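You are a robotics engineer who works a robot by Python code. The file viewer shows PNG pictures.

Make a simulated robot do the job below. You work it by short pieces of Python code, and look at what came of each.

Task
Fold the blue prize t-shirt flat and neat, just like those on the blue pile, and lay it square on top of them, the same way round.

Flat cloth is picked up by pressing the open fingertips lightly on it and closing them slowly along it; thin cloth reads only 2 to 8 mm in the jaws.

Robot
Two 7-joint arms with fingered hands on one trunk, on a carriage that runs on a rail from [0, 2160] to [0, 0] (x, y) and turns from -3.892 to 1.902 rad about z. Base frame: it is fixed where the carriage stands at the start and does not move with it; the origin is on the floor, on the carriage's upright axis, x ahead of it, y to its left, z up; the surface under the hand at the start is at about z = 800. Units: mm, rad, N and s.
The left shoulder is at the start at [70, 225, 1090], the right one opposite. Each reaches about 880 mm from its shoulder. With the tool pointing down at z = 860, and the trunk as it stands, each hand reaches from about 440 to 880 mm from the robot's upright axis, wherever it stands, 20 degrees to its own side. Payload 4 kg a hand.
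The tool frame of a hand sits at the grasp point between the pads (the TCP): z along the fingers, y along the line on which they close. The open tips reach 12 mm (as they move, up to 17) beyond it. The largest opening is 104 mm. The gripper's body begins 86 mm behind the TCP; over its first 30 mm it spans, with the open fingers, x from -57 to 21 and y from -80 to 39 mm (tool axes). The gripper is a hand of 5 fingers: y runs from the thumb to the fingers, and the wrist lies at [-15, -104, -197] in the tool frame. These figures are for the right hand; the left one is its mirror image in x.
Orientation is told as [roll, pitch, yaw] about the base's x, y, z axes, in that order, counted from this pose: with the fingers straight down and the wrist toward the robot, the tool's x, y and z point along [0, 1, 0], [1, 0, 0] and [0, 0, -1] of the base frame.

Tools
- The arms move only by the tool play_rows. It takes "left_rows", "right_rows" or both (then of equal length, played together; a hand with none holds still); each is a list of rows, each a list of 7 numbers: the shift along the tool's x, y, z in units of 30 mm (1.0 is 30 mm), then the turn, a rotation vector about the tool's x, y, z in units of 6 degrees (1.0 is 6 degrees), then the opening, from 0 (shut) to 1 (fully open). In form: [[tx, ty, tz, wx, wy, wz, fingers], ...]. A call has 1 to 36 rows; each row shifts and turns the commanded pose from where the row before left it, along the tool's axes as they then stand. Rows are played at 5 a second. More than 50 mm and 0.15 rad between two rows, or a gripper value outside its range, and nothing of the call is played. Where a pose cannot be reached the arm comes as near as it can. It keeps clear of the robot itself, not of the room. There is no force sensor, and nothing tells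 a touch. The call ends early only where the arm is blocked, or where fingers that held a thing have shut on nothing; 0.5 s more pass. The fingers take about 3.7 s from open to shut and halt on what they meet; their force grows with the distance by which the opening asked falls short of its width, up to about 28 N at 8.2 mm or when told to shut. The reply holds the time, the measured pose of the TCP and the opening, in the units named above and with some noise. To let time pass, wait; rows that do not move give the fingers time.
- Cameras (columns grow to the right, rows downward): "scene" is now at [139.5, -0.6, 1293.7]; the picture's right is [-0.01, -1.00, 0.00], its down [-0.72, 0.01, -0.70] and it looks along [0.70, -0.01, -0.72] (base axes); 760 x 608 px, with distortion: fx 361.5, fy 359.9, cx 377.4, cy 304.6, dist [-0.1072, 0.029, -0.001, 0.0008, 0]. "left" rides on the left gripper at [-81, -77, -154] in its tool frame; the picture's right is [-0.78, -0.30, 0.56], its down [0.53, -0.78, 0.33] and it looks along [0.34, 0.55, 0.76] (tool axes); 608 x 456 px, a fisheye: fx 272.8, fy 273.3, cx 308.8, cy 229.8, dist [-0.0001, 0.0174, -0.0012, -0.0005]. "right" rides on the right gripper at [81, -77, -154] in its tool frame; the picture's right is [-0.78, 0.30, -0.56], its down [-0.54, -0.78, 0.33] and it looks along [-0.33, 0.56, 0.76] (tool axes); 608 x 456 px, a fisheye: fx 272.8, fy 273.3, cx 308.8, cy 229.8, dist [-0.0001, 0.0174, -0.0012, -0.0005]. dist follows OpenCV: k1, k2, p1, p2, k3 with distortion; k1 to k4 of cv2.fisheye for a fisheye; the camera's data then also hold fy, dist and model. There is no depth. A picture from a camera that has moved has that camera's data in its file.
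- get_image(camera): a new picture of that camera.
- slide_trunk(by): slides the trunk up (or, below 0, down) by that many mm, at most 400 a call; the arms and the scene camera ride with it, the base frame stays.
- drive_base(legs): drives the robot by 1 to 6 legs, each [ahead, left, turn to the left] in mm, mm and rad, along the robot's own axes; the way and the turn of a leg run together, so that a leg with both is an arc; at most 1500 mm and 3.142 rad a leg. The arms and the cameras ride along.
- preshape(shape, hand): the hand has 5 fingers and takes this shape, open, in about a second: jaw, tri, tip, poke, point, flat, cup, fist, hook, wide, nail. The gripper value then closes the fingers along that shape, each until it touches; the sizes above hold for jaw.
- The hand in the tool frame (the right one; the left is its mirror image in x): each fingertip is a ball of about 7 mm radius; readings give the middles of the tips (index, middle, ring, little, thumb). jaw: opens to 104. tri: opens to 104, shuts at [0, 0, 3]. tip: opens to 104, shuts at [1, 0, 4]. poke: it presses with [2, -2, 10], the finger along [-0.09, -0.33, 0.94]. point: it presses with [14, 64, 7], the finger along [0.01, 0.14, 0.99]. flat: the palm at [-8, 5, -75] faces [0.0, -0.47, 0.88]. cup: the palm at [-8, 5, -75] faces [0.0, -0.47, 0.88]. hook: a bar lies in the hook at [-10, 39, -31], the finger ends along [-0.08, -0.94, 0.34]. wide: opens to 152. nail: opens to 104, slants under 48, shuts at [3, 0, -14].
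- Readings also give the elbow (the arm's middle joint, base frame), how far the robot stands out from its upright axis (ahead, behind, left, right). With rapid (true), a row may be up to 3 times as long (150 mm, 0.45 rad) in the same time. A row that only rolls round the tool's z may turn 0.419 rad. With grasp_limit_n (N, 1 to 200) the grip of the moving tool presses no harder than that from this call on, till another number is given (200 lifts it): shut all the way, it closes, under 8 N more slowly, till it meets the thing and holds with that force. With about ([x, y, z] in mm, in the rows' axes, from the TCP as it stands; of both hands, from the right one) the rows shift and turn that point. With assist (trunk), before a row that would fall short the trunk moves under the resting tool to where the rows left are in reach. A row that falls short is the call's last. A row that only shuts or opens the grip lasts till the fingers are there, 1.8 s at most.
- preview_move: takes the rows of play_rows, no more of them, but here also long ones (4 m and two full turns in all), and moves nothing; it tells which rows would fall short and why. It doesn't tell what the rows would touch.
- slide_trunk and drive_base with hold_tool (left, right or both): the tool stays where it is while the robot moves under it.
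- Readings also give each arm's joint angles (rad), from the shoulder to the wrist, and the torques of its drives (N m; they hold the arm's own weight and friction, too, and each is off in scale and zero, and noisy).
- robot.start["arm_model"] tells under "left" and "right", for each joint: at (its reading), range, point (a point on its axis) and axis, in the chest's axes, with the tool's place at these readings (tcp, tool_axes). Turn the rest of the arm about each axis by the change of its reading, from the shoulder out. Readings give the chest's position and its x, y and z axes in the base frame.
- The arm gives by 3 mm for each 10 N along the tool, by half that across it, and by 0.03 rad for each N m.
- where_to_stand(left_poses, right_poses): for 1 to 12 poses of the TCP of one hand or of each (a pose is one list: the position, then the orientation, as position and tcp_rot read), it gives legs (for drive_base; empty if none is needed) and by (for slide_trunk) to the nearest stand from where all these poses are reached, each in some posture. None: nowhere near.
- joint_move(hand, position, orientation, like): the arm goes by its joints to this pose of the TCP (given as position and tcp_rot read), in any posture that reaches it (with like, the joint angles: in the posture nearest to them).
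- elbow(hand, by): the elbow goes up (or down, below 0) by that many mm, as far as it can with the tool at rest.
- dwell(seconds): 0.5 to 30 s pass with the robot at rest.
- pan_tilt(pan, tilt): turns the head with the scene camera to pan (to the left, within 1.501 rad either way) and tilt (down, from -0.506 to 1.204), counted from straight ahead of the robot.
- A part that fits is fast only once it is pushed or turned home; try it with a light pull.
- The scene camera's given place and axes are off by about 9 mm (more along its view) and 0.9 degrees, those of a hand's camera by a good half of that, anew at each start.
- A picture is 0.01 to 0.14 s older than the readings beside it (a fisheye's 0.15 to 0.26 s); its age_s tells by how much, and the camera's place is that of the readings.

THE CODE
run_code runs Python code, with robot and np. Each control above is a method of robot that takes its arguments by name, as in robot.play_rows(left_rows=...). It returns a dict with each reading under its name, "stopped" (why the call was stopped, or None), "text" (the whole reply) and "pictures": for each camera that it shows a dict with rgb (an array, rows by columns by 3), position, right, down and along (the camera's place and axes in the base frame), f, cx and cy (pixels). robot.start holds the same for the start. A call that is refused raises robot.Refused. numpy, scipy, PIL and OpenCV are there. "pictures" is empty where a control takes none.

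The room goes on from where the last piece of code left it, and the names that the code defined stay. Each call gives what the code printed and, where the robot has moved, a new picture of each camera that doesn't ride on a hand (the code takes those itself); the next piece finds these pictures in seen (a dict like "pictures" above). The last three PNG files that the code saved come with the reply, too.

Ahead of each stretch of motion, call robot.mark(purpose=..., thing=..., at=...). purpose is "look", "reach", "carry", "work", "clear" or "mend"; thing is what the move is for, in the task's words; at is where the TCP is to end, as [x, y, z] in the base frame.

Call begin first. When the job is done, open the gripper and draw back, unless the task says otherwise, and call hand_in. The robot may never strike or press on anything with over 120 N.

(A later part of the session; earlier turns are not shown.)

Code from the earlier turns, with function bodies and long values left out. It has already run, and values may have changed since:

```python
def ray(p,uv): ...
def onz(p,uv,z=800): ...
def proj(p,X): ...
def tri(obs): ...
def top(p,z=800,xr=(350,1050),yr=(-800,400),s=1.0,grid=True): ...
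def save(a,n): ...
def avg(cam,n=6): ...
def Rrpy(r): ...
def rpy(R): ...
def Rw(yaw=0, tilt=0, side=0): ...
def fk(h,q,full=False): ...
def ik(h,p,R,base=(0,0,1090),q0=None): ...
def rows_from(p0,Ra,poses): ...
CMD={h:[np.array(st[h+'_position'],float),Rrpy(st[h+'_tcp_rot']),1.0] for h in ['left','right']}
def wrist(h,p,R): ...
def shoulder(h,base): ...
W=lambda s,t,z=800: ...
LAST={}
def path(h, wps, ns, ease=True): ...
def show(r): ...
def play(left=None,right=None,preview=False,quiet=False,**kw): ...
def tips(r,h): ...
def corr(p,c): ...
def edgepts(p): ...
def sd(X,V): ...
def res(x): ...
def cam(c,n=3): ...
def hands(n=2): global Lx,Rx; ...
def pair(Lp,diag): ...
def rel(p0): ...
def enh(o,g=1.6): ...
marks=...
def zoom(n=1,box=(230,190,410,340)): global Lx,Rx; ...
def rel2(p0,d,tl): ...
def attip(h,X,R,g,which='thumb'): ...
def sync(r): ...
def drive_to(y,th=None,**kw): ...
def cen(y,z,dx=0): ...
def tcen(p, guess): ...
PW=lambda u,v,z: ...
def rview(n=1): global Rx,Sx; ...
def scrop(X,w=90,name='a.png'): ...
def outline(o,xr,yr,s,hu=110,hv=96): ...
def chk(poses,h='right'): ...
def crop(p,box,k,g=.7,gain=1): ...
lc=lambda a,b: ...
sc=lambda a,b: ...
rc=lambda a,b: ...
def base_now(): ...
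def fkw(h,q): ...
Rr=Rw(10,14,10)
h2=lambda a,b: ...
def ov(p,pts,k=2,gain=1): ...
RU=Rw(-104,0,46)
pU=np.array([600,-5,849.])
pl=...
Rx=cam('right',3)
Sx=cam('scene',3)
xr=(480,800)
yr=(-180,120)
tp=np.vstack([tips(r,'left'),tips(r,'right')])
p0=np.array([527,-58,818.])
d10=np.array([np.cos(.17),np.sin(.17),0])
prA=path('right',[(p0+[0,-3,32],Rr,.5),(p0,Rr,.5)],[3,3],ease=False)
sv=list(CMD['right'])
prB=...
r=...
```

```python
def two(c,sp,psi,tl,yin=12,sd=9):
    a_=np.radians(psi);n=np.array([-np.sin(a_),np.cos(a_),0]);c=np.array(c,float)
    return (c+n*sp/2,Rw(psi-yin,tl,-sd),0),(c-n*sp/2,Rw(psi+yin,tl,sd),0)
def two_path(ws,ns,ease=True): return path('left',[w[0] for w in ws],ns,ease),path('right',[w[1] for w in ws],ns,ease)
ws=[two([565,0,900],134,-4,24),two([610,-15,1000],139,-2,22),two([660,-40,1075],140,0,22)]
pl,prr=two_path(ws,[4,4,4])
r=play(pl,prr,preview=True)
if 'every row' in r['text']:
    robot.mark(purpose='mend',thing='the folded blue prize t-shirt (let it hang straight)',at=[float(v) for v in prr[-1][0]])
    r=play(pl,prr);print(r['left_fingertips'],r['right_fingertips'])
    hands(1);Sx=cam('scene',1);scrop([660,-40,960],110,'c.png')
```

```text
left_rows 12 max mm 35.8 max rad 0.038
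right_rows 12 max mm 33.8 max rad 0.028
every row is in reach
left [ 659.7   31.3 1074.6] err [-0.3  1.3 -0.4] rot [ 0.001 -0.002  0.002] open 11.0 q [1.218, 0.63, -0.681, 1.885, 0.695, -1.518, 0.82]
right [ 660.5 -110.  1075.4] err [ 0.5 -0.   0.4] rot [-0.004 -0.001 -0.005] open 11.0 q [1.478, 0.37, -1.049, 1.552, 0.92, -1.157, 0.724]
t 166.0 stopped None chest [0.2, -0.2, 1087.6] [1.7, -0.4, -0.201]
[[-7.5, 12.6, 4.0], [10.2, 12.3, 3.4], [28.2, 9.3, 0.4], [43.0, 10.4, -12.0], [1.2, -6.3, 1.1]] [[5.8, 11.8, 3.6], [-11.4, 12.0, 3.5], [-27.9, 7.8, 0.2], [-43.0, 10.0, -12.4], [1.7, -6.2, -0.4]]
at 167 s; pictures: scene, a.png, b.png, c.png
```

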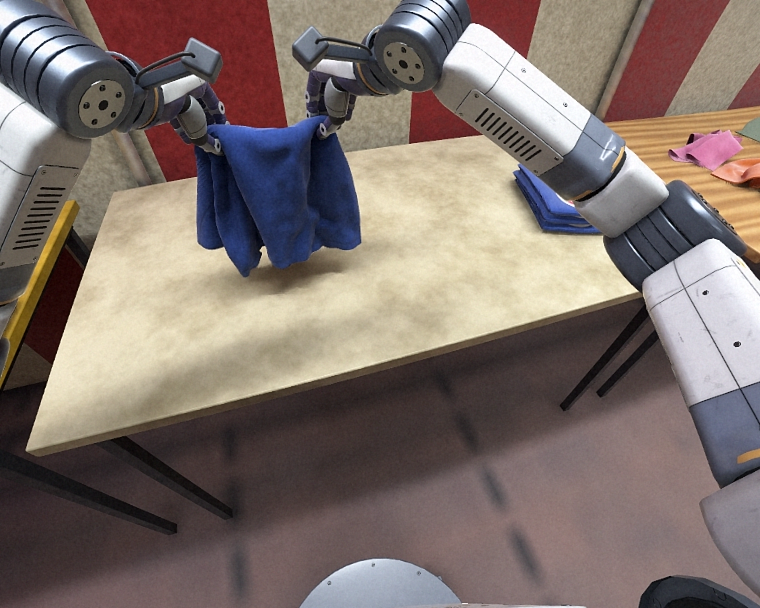

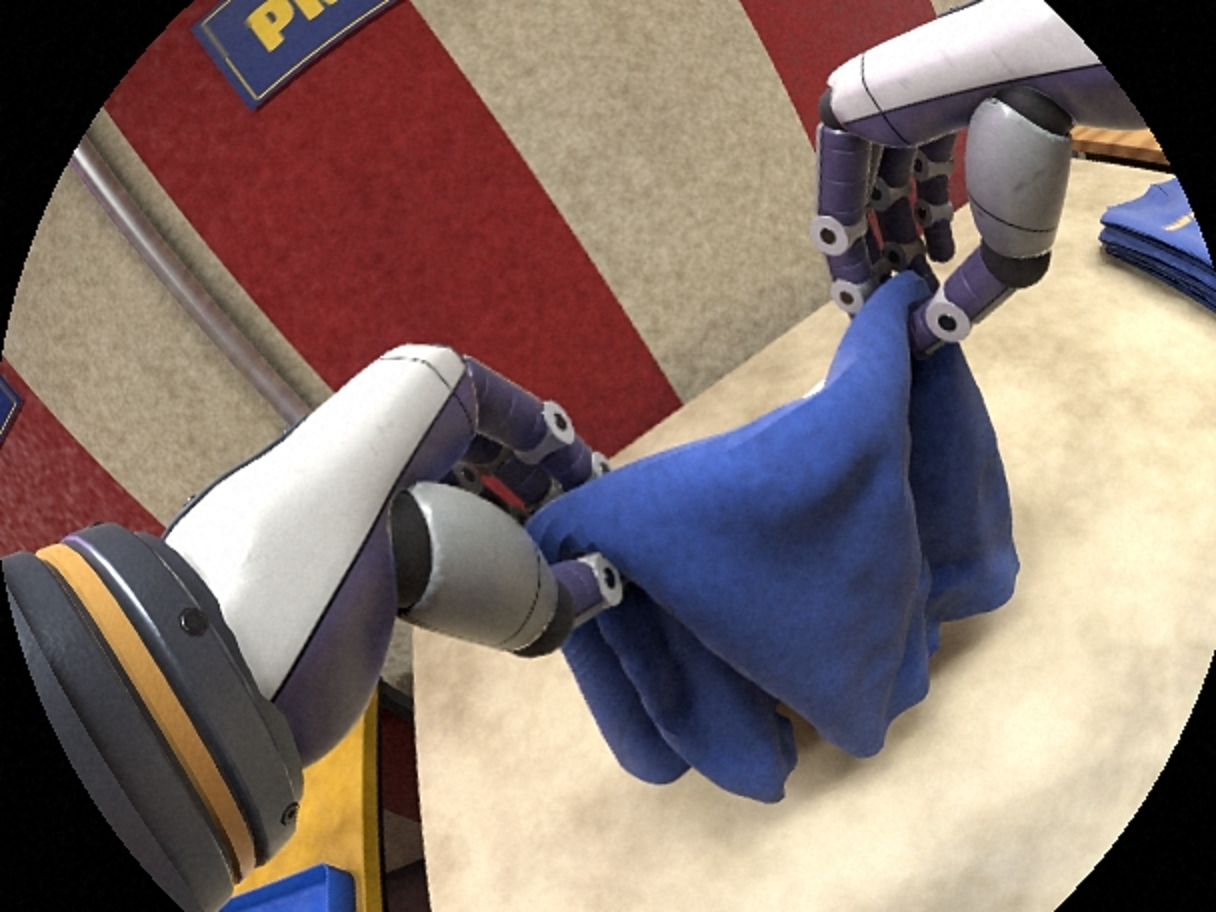

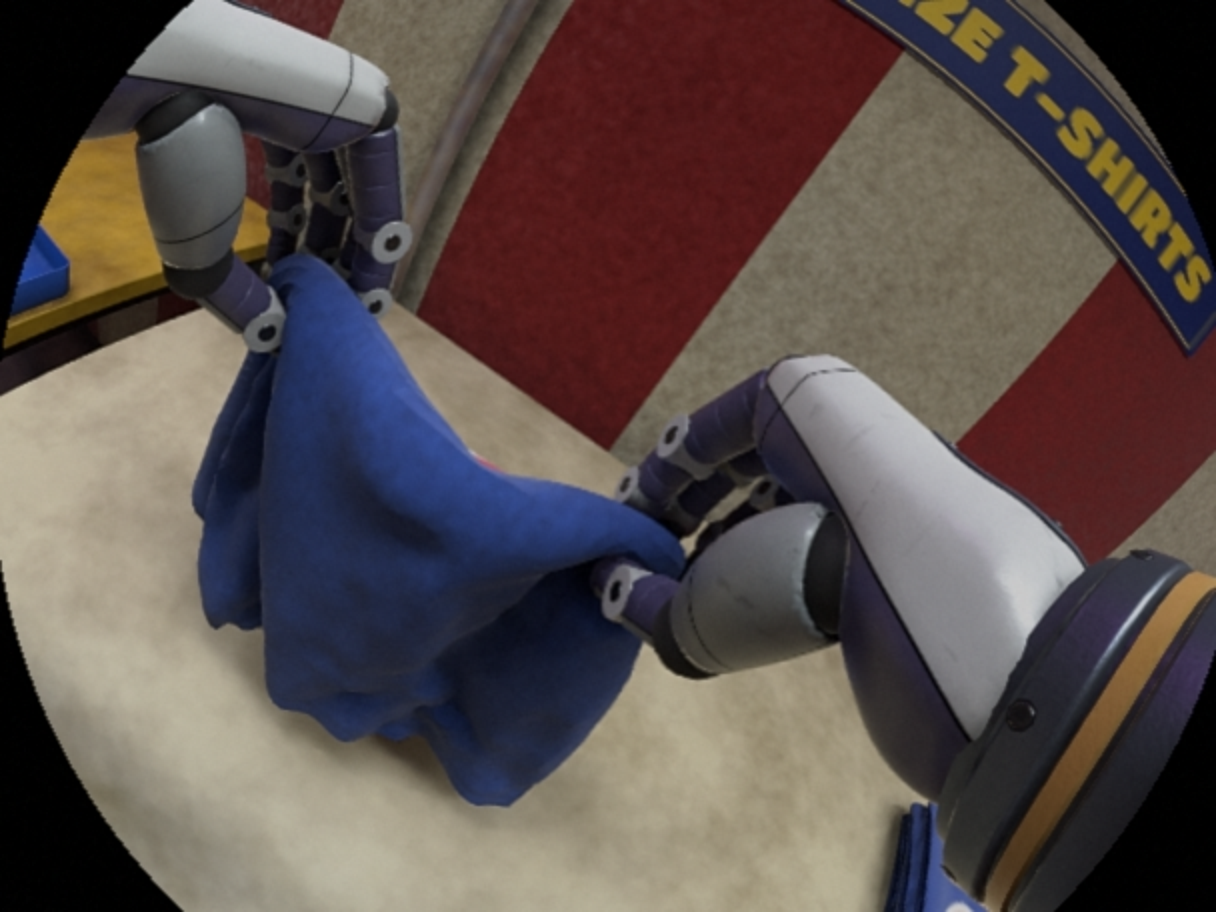

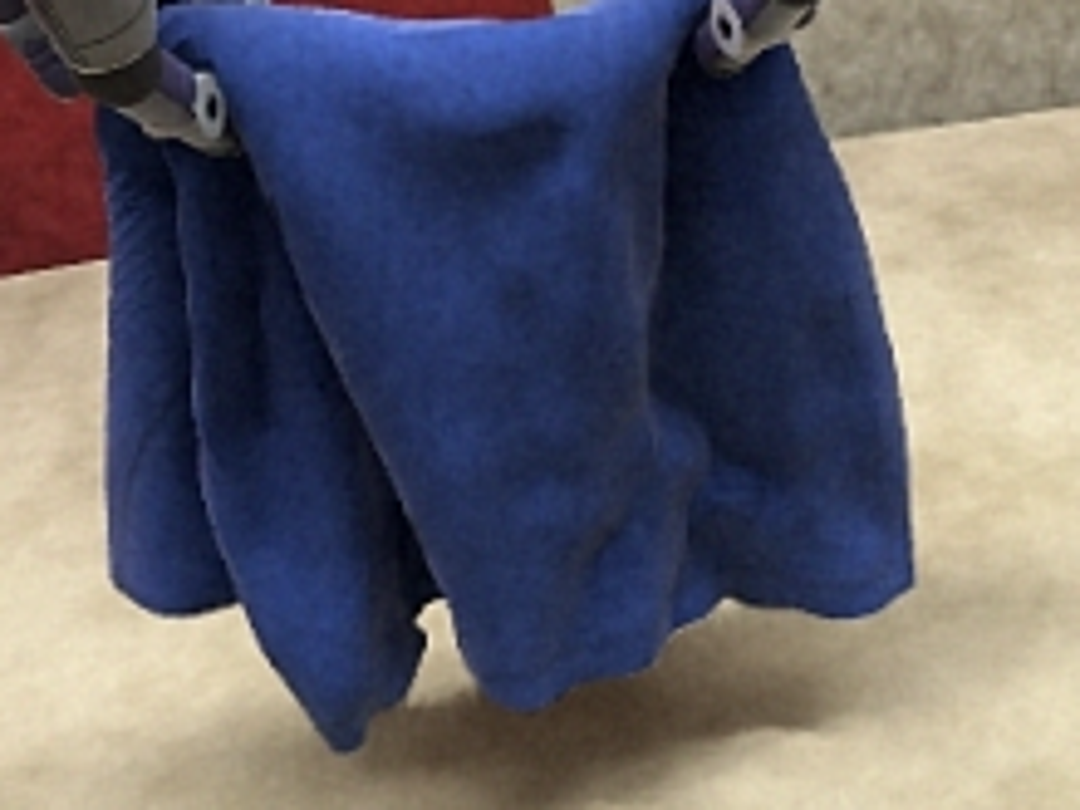

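```python
ws=[two([690,-55,1078],166,0,18,yin=4,sd=6)]
pl,prr=two_path(ws,[5])
r=play(pl,prr,preview=True)
if 'every row' in r['text']:
    r=play(pl,prr);print(r['left_fingertips'],r['right_fingertips'])
    hands(1);Sx=cam('scene',1);scrop([690,-55,980],110,'c.png')
```

```text
left_rows 5 max mm 7.7 max rad 0.046
right_rows 5 max mm 10.6 max rad 0.046
every row is in reach
left [ 690.2   28.  1077.6] err [ 0.2  0.  -0.4] rot [-0.002 -0.005 -0.001] open 11.0 q [1.318, 0.529, -0.757, 1.719, 0.599, -1.63, 0.862]
right [ 690.7 -136.7 1078.4] err [0.7 1.3 0.4] rot [ 0.001  0.003 -0.001] open 11.0 q [1.545, 0.304, -1.079, 1.386, 0.881, -1.251, 0.747]
t 168.7 stopped None chest [0.3, -0.1, 1087.6] [1.7, -0.4, -0.201]
[[-7.5, 12.6, 4.0], [10.2, 12.3, 3.4], [28.2, 9.3, 0.4], [43.0, 10.4, -12.0], [0.2, -5.9, 0.7]] [[5.8, 11.8, 3.6], [-11.4, 12.0, 3.5], [-27.9, 7.8, 0.2], [-43.0, 10.0, -12.4], [1.7, -6.2, -0.4]]
at 170 s; pictures: scene, a.png, b.png, c.png
```

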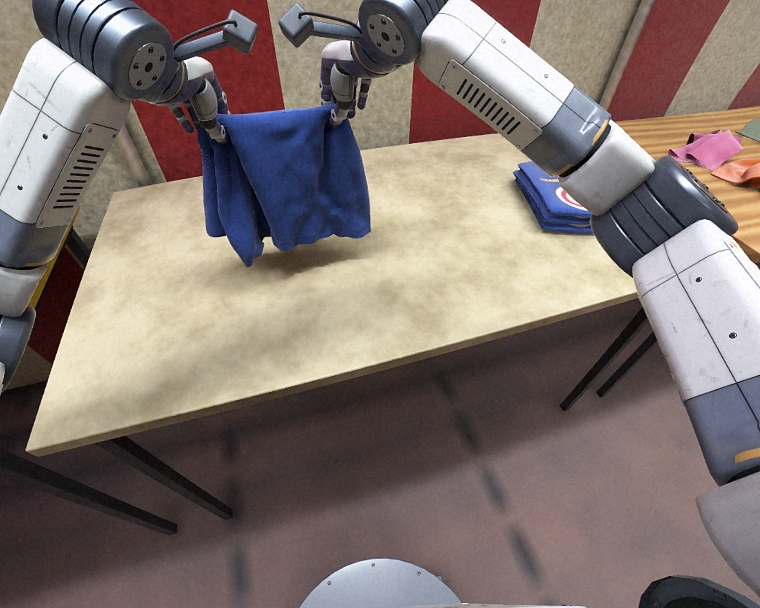

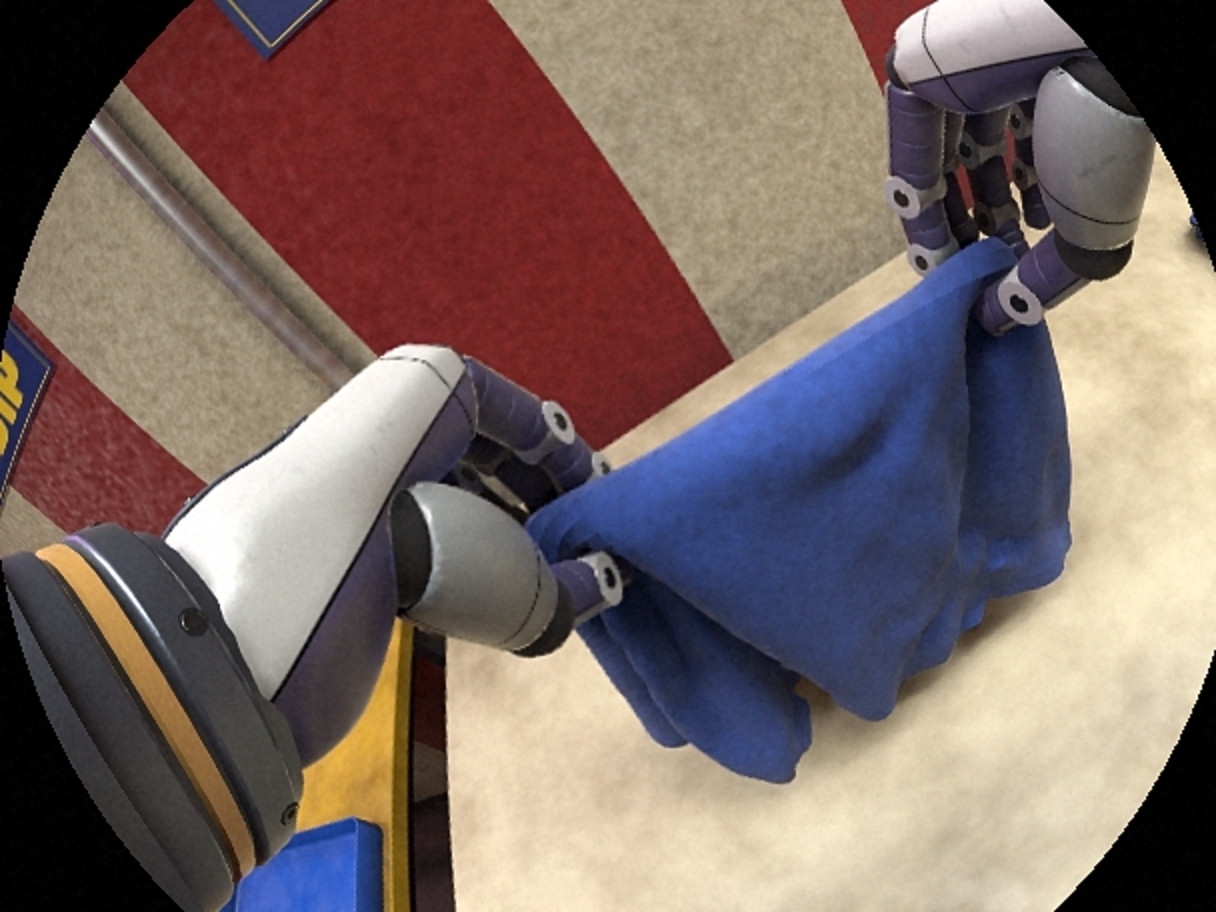

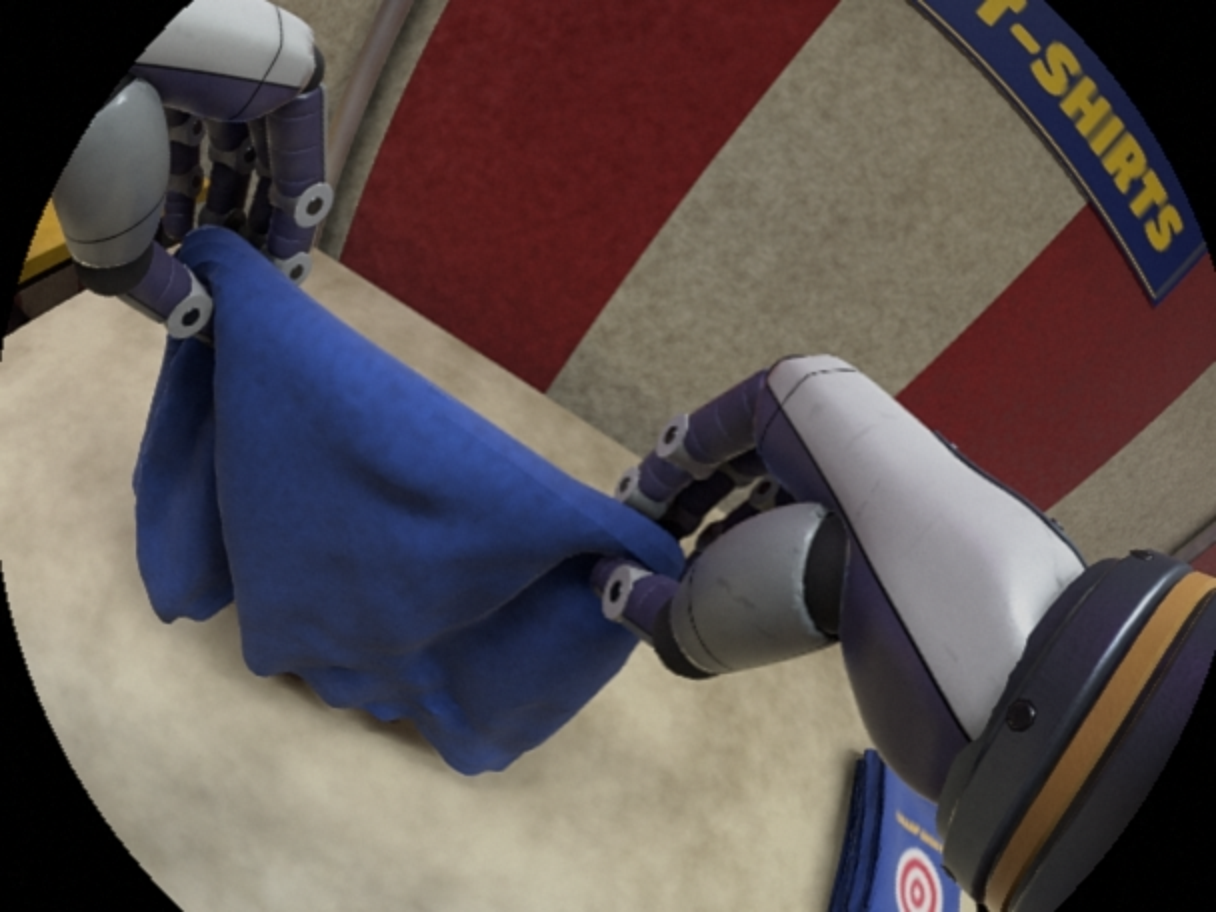

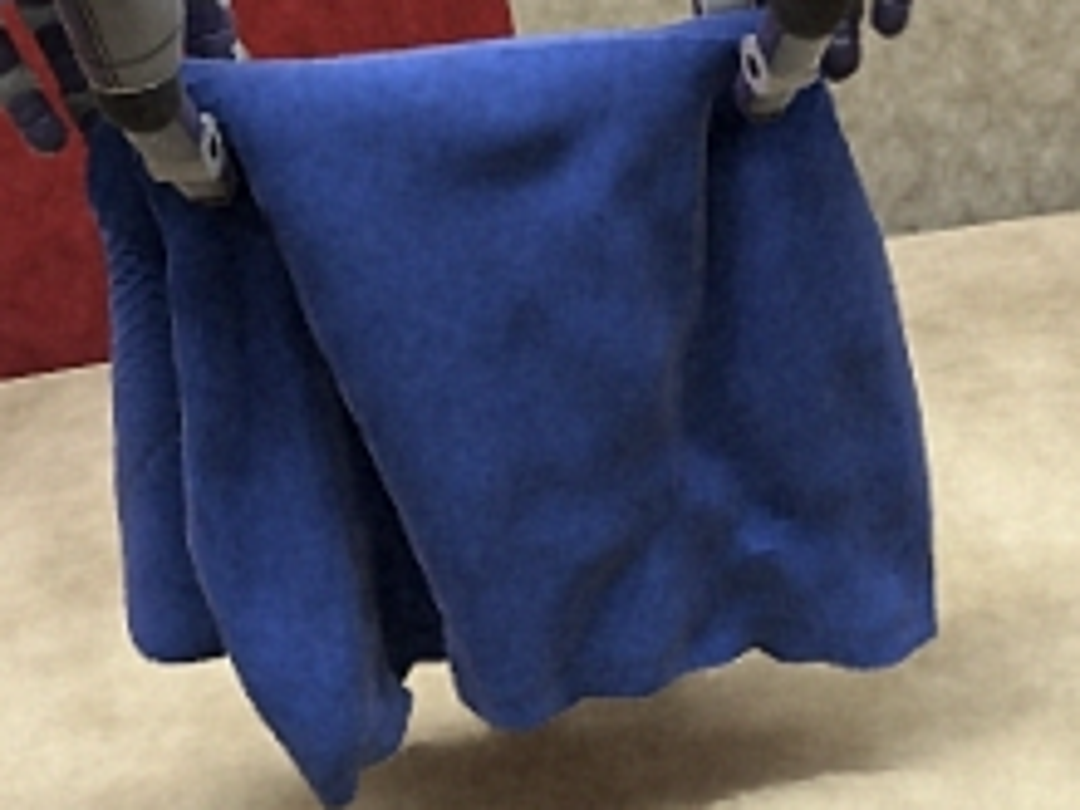

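```python
Lx=cam('left',4);Rx=cam('right',4);Sx=cam('scene',6)
def gam(o,g=.6): return (255*(o/255.)**g).astype(np.uint8)
save(gam(crop(Sx,(190,95,380,275),6,g=.8)),'a.png');save(gam(crop(Lx,(260,110,550,400),4,g=.8)),'b.png');save(gam(crop(Rx,(55,105,345,395),4,g=.8),.5),'c.png')
```

```text
at 170 s; pictures: a.png, b.png, c.png
```

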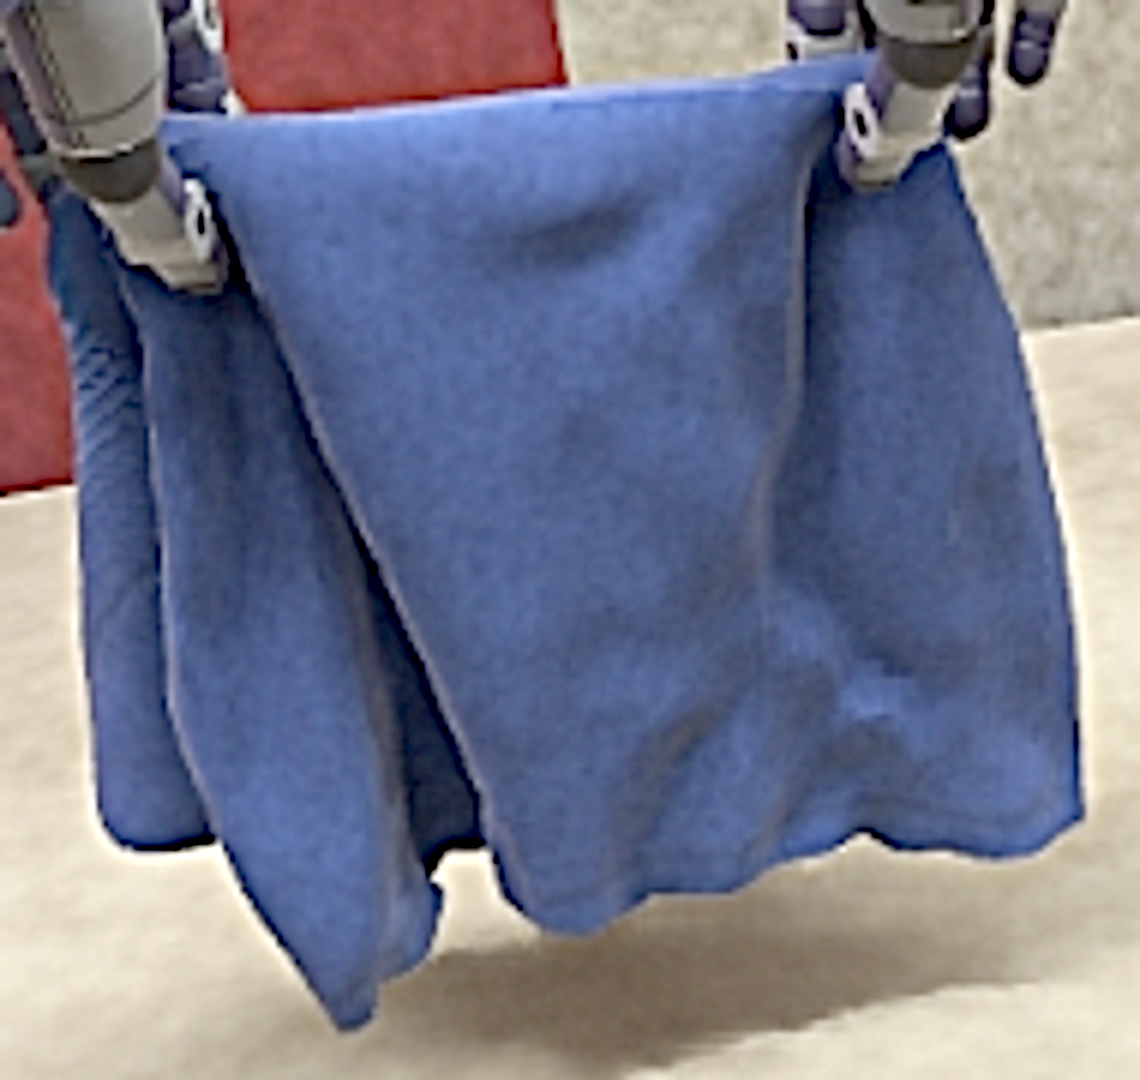

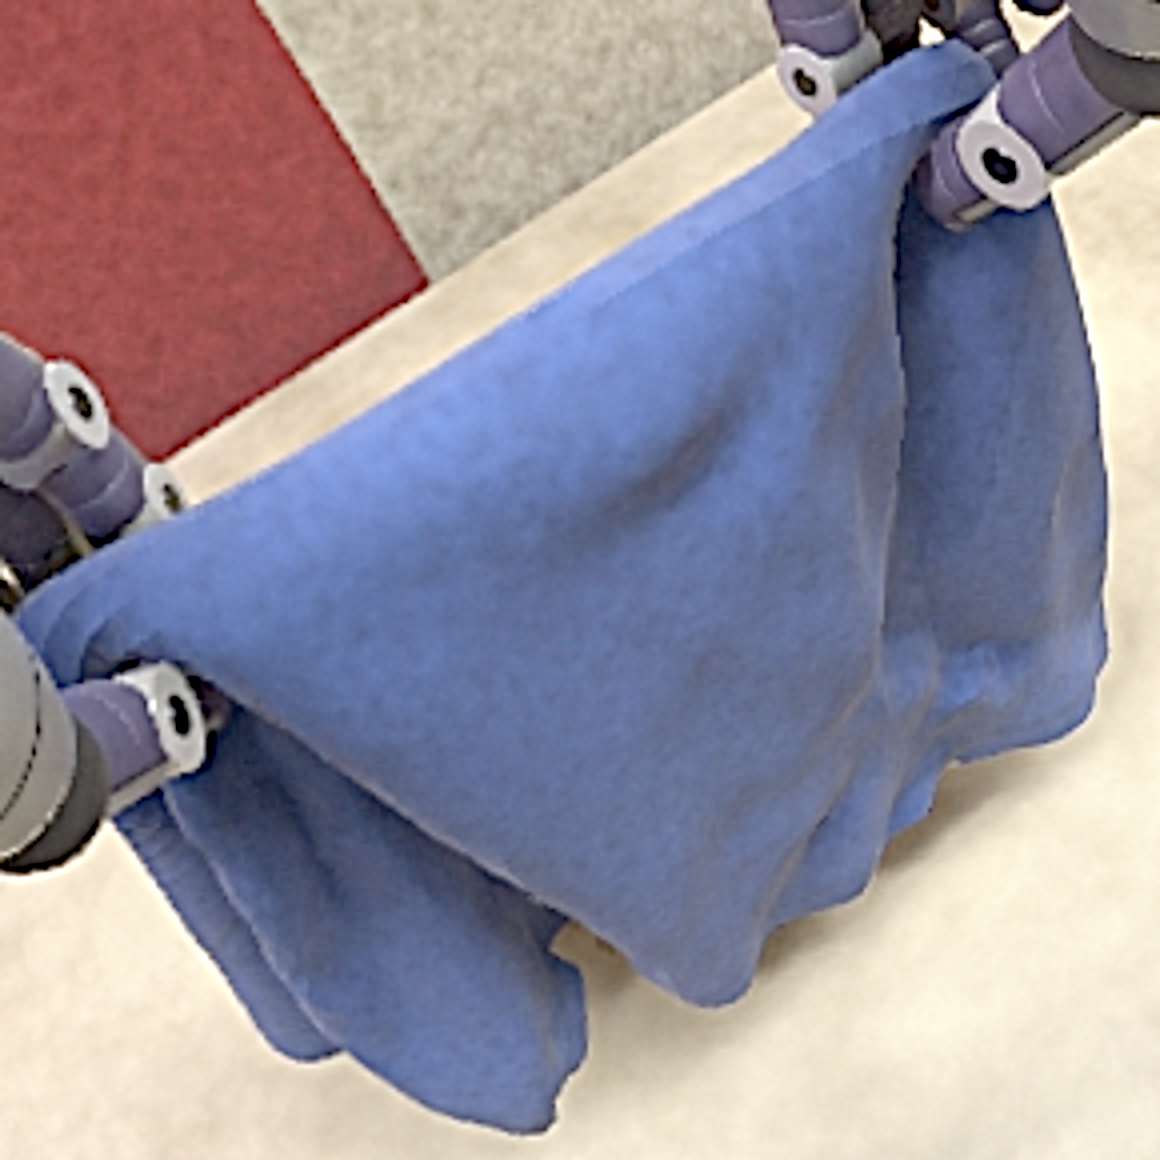

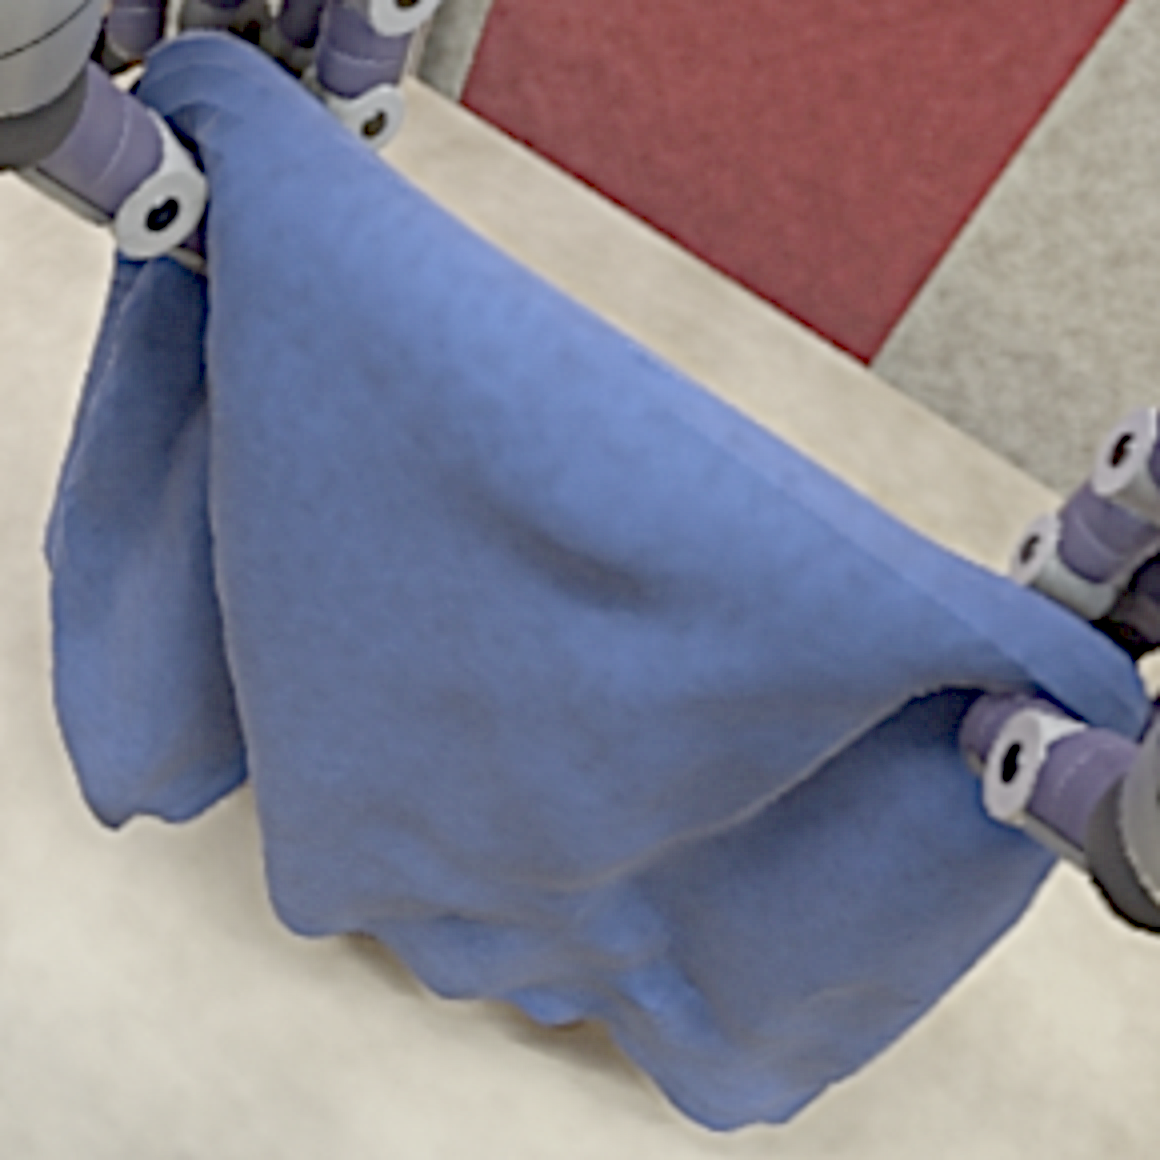

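```python
S=cam('scene',3)
save(S['rgb'],'s.png')
hands(3)
print(CMD['left'][0],CMD['right'][0])
```

```text
[ 690.   28. 1078.] [ 690. -138. 1078.]
at 170 s; pictures: s.png, a.png, b.png
```

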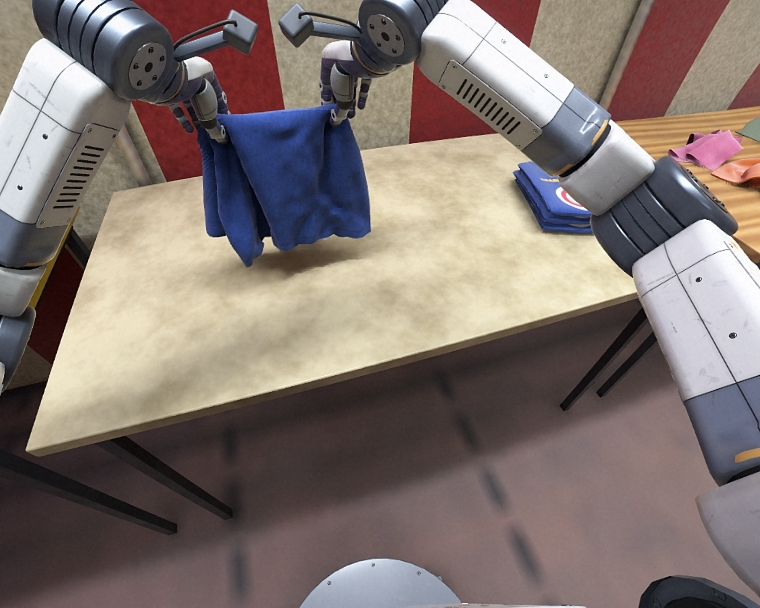

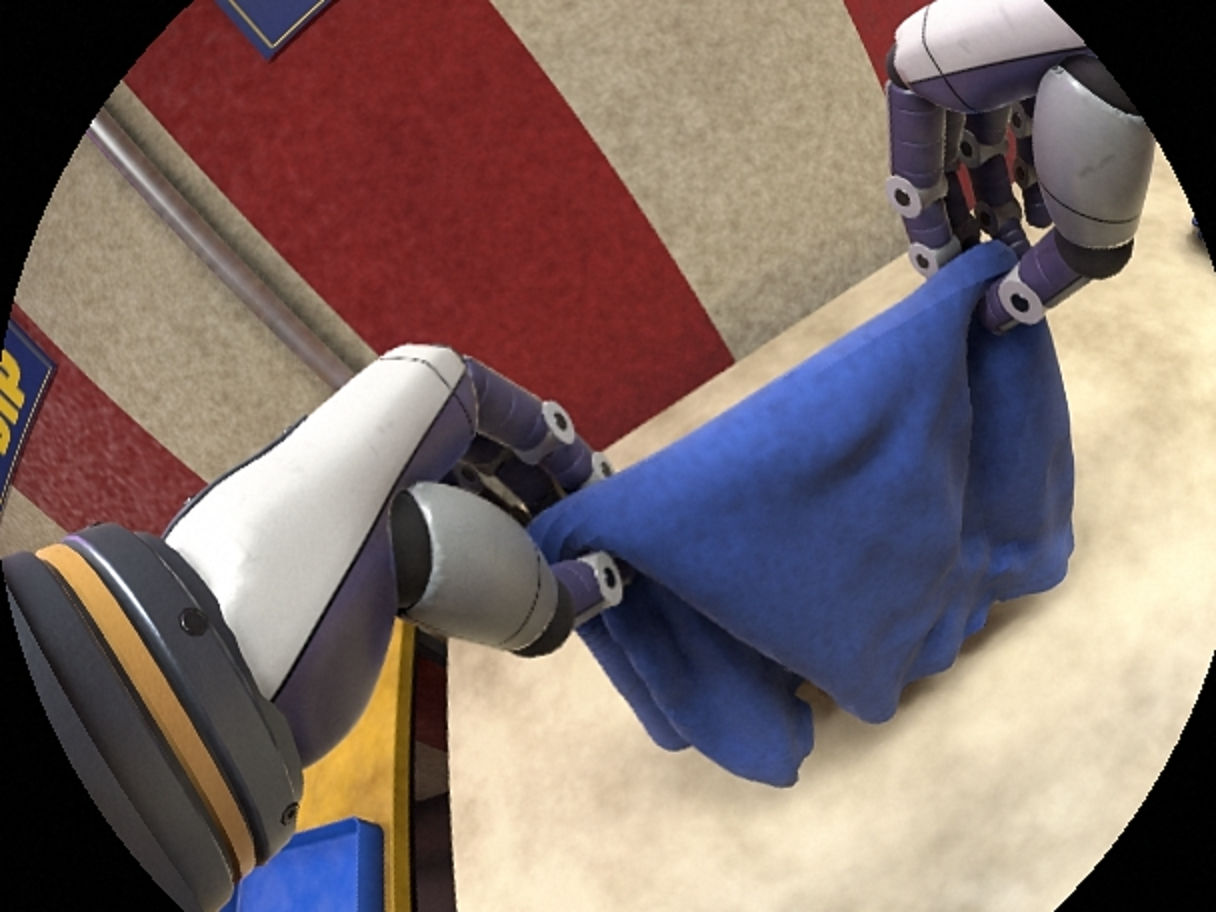

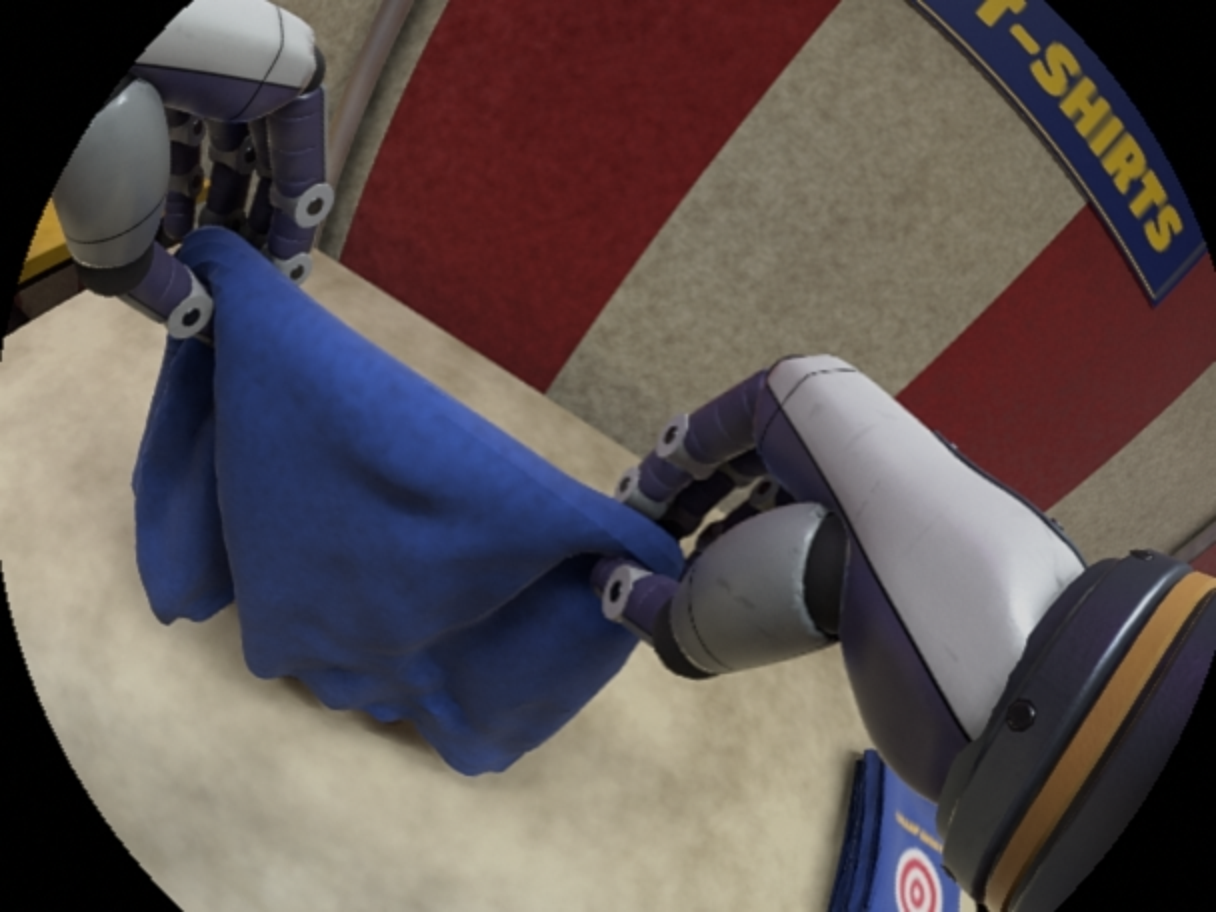

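```python
import time, os
print(os.cpu_count())
try:
    import numba; print('numba',numba.__version__)
except Exception as e: print(e)
print(LAST['r']['text'])
print(robot.start['arm_model'])
```

```text
2
No module named 'numba'
t: 168.7
left_position: [690.2, 28.0, 1077.6]
left_tcp_rot: [-0.106, -0.319, -0.07]
left_opening: 11.0
left_shape: jaw
left_fingertips: [[-7.5, 12.6, 4.0], [10.2, 12.3, 3.4], [28.2, 9.3, 0.4], [43.0, 10.4, -12.0], [0.2, -5.9, 0.7]]
left_joint angles: [1.318, 0.529, -0.757, 1.719, 0.599, -1.63, 0.862]
left_joint torques: [18.85, 1.35, 7.11, 0.03, -1.4, 0.1, -0.25]
left_elbow: [435.0, 303.0, 1026.0]
right_position: [690.7, -136.7, 1078.4]
right_tcp_rot: [0.106, -0.311, 0.068]
right_opening: 11.0
right_shape: jaw
right_fingertips: [[5.8, 11.8, 3.6], [-11.4, 12.0, 3.5], [-27.9, 7.8, 0.2], [-43.0, 10.0, -12.4], [1.7, -6.2, -0.4]]
right_joint angles: [1.545, 0.304, -1.079, 1.386, 0.881, -1.251, 0.747]
right_joint torques: [22.04, 2.86, 7.32, 0.04, -1.0, 0.14, -0.13]
right_elbow: [329.0, -384.0, 1089.0]
left joints allow a turn about the tool's z of: [2.443, -2.443]
right joints allow a turn about the tool's z of: [1.745, -1.571]
trunk travel left (down, up): [-582.0, 358.0]
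robot x, y, heading: [1.7, -0.4, -0.201]
stands out: [750.0, 600.0, 2360.0, 390.0]
chest position: [0.3, -0.1, 1087.6]
chest axes: [[0.9795, -0.2015, -0.0001], [0.2015, 0.9795, -0.0001], [0.0001, 0.0001, 1.0]]
head pan, tilt: [-0.099, 0.85]
{'left': {'at': [1.58127, 0.5517, -0.97162, 1.63904, 1.04336, -1.80659, 0.86062], 'range': [[-1.15192, 2.96706], [-0.40143, 2.56563], [-2.56563, 2.56563], [0.03491, 2.51327], [-2.86234, 2.86234], [-2.00713, 2.00713], [-3.00197, 3.00197]], 'point': [[70.0, 155.0, 0.0], [70.0, 225.0, 0.0], [156.8, 278.4, 0.9], [368.1, 389.1, 14.4], [423.3, 323.1, 73.4], [503.3, 162.6, 196.7], [536.3, 162.7, 152.7]], 'axis': [[0.0, -1.0, 0.0], [-0.0105, 0.0, 0.9999], [-0.8516, -0.5241, -0.009], [0.3043, -0.4803, -0.8226], [-0.3677, 0.7374, -0.5666], [-0.6062, -0.6521, -0.4553], [-0.5998, -0.001, 0.8001]], 'slides': [False, False, False, False, False, False, False], 'tcp': [607.3, 147.9, -0.8], 'tool_axes': [[-0.0007, 1.0, 0.0007], [1.0, 0.0007, -0.0025], [-0.0025, 0.0007, -1.0]]}, 'right': {'at': [1.40464, 0.8498, -0.81821, 1.9134, -2.02458, 1.80205, -2.33001], 'range': [[-1.15192, 2.96706], [-0.40143, 2.56563], [-2.56563, 2.56563], [0.03491, 2.51327], [-2.86234, 2.86234], [-2.00713, 2.00713], [-3.00197, 3.00197]], 'point': [[70.0, -155.0, 0.0], [70.0, -225.0, 0.0], [136.4, -301.6, -11.1], [304.4, -470.7, -25.4], [361.7, -409.3, 36.5], [448.1, -255.7, 164.0], [481.2, -255.7, 120.1]], 'axis': [[0.0, -1.0, 0.0], [-0.1653, 0.0, -0.9862], [0.6511, -0.7511, -0.1091], [-0.3856, -0.4512, 0.8048], [0.397, 0.7062, 0.5862], [-0.5795, 0.6882, -0.4366], [0.6018, 0.0001, -0.7986]], 'slides': [False, False, False, False, False, False, False], 'tcp': [552.6, -240.7, -33.2], 'tool_axes': [[-0.0003, 1.0, -0.0001], [1.0, 0.0003, 0.0], [0.0, -0.0001, -1.0]]}}
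at 170 s; pictures: none, as the robot has not moved
```

```python
def simchain(W,prm,Lc=225.,N=10,dt=0.002,extra=0.7,step=55.,xs=-5.,rec=False):
    # W: (B,K+1,2) waypoints at 0.2 s; prm: (B,4) tau, lin damping, quad drag [1/mm], bending length
    B,K1,_=W.shape;ds=Lc/N
    X=np.zeros((B,N+1,2));X[:,:,0]=W[:,0,0:1];X[:,:,1]=W[:,0,1:2]-np.arange(N+1)*ds
    V=np.zeros_like(X);h=W[:,0].copy();hv=np.zeros_like(h)
    tau=prm[:,0:1];c1=prm[:,1,None,None];c2=prm[:,2,None,None];kb=(9810*prm[:,3]**3/ds**4)[:,None,None]
    w0=2/tau;T=(K1-1)*.2+extra;out=[]
    wi=np.ones(N+1);wi[0]=0
    for it in range(int(T/dt)):
        t=it*dt;s=min(t/.2,K1-1-1e-9);i=int(s);aim=W[:,i]+(W[:,i+1]-W[:,i])*(s-i)
        hv+=dt*(w0**2*(aim-h)-2*w0*hv);h=h+dt*hv
        A=np.zeros_like(X);A[:,:,1]=-9810
        k=X[:,2:]-2*X[:,1:-1]+X[:,:-2];A[:,2:]-=kb*k;A[:,1:-1]+=2*kb*k;A[:,:-2]-=kb*k
        tg=np.gradient(X,axis=1);tg/=np.linalg.norm(tg,axis=2,keepdims=True)+1e-9;n=np.stack([-tg[...,1],tg[...,0]],-1)
        vn=(V*n).sum(-1,keepdims=True);A-=c1*V+c2*np.abs(vn)*vn*n
        V+=dt*A;X0=X;X=X+dt*V;X[:,0]=h
        for _ in range(3):
            for o in (0,1):
                a=np.arange(o,N,2);d=X[:,a+1]-X[:,a];l=np.linalg.norm(d,axis=2,keepdims=True)+1e-9
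                cc=d*(1-ds/l)/(wi[a]+wi[a+1])[None,:,None];X[:,a]+=cc*wi[a][None,:,None];X[:,a+1]-=cc*wi[a+1][None,:,None]
        inp=X[...,0]>xs;fl=np.where(inp,0,-step);pen=fl-X[...,1]
        wall=inp&(pen>0)&(X[...,0]-xs<pen)&(X0[...,1]<-1);X[...,0]=np.where(wall,xs,X[...,0])
        pen=np.where(wall,0,np.maximum(pen,0));pen[:,0]=0;X[...,1]+=pen
        dx=X[...,0]-X0[...,0];X[...,0]-=np.clip(dx,-.7*pen,.7*pen)
        V=(X-X0)/dt
        if rec and it%25==0: out.append(X.copy())
    return (X,np.array(out)) if rec else X
PR=np.array([[.12,.2,0,20],[.2,.5,.0005,25],[.2,1.5,.002,25],[.15,1,.004,30]])
def ev(Ws,**kw):
    Ws=np.array(Ws,float);B=len(Ws);X=simchain(np.repeat(Ws,len(PR),0),np.tile(PR,(B,1)),**kw);return X.reshape(B,len(PR),-1,2)
t0=time.time()
Ws=[[(0,250),(-140,250),(-280,250),(-140,230),(-10,160),(-10,25)],
    [(0,250),(-75,250),(-150,250),(-75,240),(0,170),(0,25)],
    [(-280,250),(-280,250),(-280,250),(-140,230),(-10,160),(-10,25)],
    [(0,250),(-140,250),(-280,250),(-140,240),(0,240),(0,100)]]
X=ev(Ws);print(X[:,:,-1,0].round(),time.time()-t0)
```

```text
[[ -73.  -73. -111. -127.]
 [ -49.  -51.  -79. -103.]
 [ -51.  -60.  -96. -106.]
 [ -14.  -12.  -29.  -54.]] 0.21465635299682617
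at 170 s; pictures: none, as the robot has not moved
```

```python
def feas(P,vmax=145,xmin=-340,xmax=0,zmax=420):
    # P (B,K+1,2); end fixed; clip steps backward
    P=P.copy();P[:,-1]=[xmax,22]
    for i in range(P.shape[1]-2,-1,-1):
        P[:,i,0]=np.clip(P[:,i,0],xmin,xmax);P[:,i,1]=np.clip(P[:,i,1],22,zmax)
        if i==0: P[:,i,1]=np.maximum(P[:,i,1],np.where(P[:,i,0]<-30,190,240))
        d=P[:,i]-P[:,i+1];l=np.linalg.norm(d,axis=1,keepdims=True);P[:,i]=P[:,i+1]+d*np.minimum(1,vmax/(l+1e-9))
    return P
def opt(K,vmax,gens=14,pop=120,init=None,seed=0,sig=70,**kw):
    rg=np.random.default_rng(seed);mu=np.array(init,float);sg=np.full_like(mu,sig);best=None
    for g in range(gens):
        P=feas(mu+sg*rg.standard_normal((pop,)+mu.shape),vmax);P[0]=feas(mu[None],vmax)[0]
        X=ev(P,**kw);e=X[:,:,-1,0];sc=e.mean(1)*.6+e.min(1)*.4-3*np.maximum(0,np.where(P[:,0,0]<-30,190,240)-P[:,0,1])
        i=np.argsort(-sc)[:pop//7];mu=P[i].mean(0);sg=.5*sg+.5*(P[i].std(0)+3)
        if best is None or sc[i[0]]>best[0]: best=(sc[i[0]],P[i[0]],e[i[0]])
    return best
t0=time.time()
b=opt(6,145,init=[(0,280),(-140,280),(-280,280),(-140,280),(0,280),(0,150),(0,22)]);print(b[0],b[1].round().tolist(),b[2].round(),time.time()-t0)
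b=opt(4,145,init=[(-280,280),(-140,280),(0,280),(0,150),(0,22)]);print(b[0],b[1].round().tolist(),b[2].round(),time.time()-t0)
```

```text
131.56966485159842 [[-122.0, 224.0], [-263.0, 259.0], [-120.0, 279.0], [-2.0, 195.0], [0.0, 268.0], [-3.0, 131.0], [0.0, 22.0]] [167. 147. 120. 124.] 16.73793935775757
112.81621792104512 [[-136.0, 211.0], [0.0, 169.0], [-0.0, 311.0], [-9.0, 167.0], [0.0, 22.0]] [155. 102. 116. 108.] 30.071821451187134
at 170 s; pictures: none, as the robot has not moved
```

```python
th0=-0.201;ps=np.degrees(th0)
def rc(r,z,l=0,th=th0): return [r*np.cos(th)-l*np.sin(th),r*np.sin(th)+l*np.cos(th),z]
ws=[two(rc(590,1082,35),166,ps*.6,12,4,6),two(rc(510,1068),166,ps,4,4,6),two(rc(512,1045),166,ps,0,4,6),two(rc(560,1005),166,ps,-6,4,6),two(rc(650,918),166,ps,-12,4,6),two(rc(742,826),166,ps,-13,4,6)]
Lp,Rp=two_path(ws,[4,5,3,4,6,7])
play(Lp,Rp,preview=True);
```

```text
left_rows 29 max mm 26.9 max rad 0.042
right_rows 29 max mm 32.0 max rad 0.042
every row is in reach
at 170 s; pictures: scene
```

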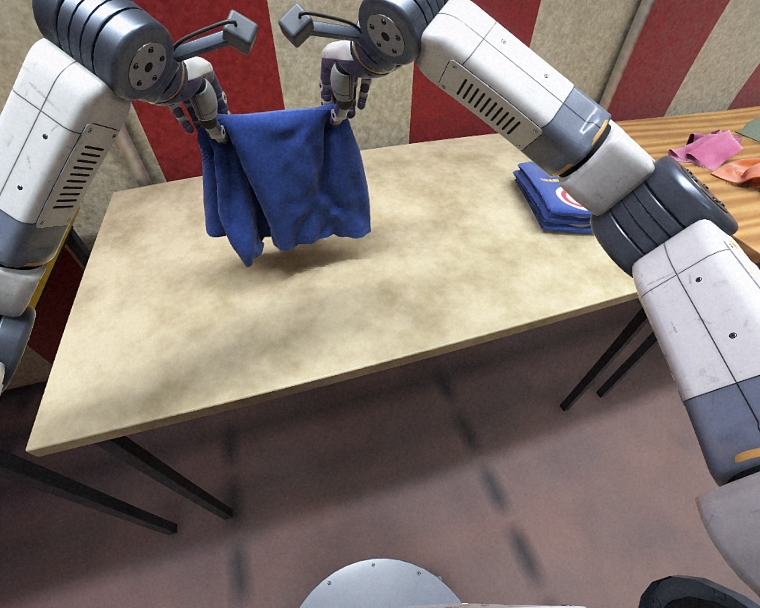

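```python
robot.mark(purpose='mend',thing='blue prize t-shirt',at=[727,-148,826])
Lp,Rp=two_path(ws[:2],[4,5])
r=play(Lp,Rp)
S=cam('scene',2);hands(2)
```

```text
left [ 516.8  -19.9 1067.8] err [ 0.5  0.6 -0.2] rot [-0.003 -0.002  0.006] open 11.0 q [1.552, 0.597, -0.984, 2.051, 1.122, -1.801, 1.213]
right [ 484.4 -182.2 1068. ] err [1.2 1.  0. ] rot [ 0.    -0.     0.004] open 9.0 q [1.588, 0.606, -1.03, 2.04, 1.148, -1.765, 1.218]
t 172.2 stopped None chest [0.4, -0.1, 1086.7] [1.7, -0.4, -0.201]
at 173 s; pictures: scene, a.png, b.png
```

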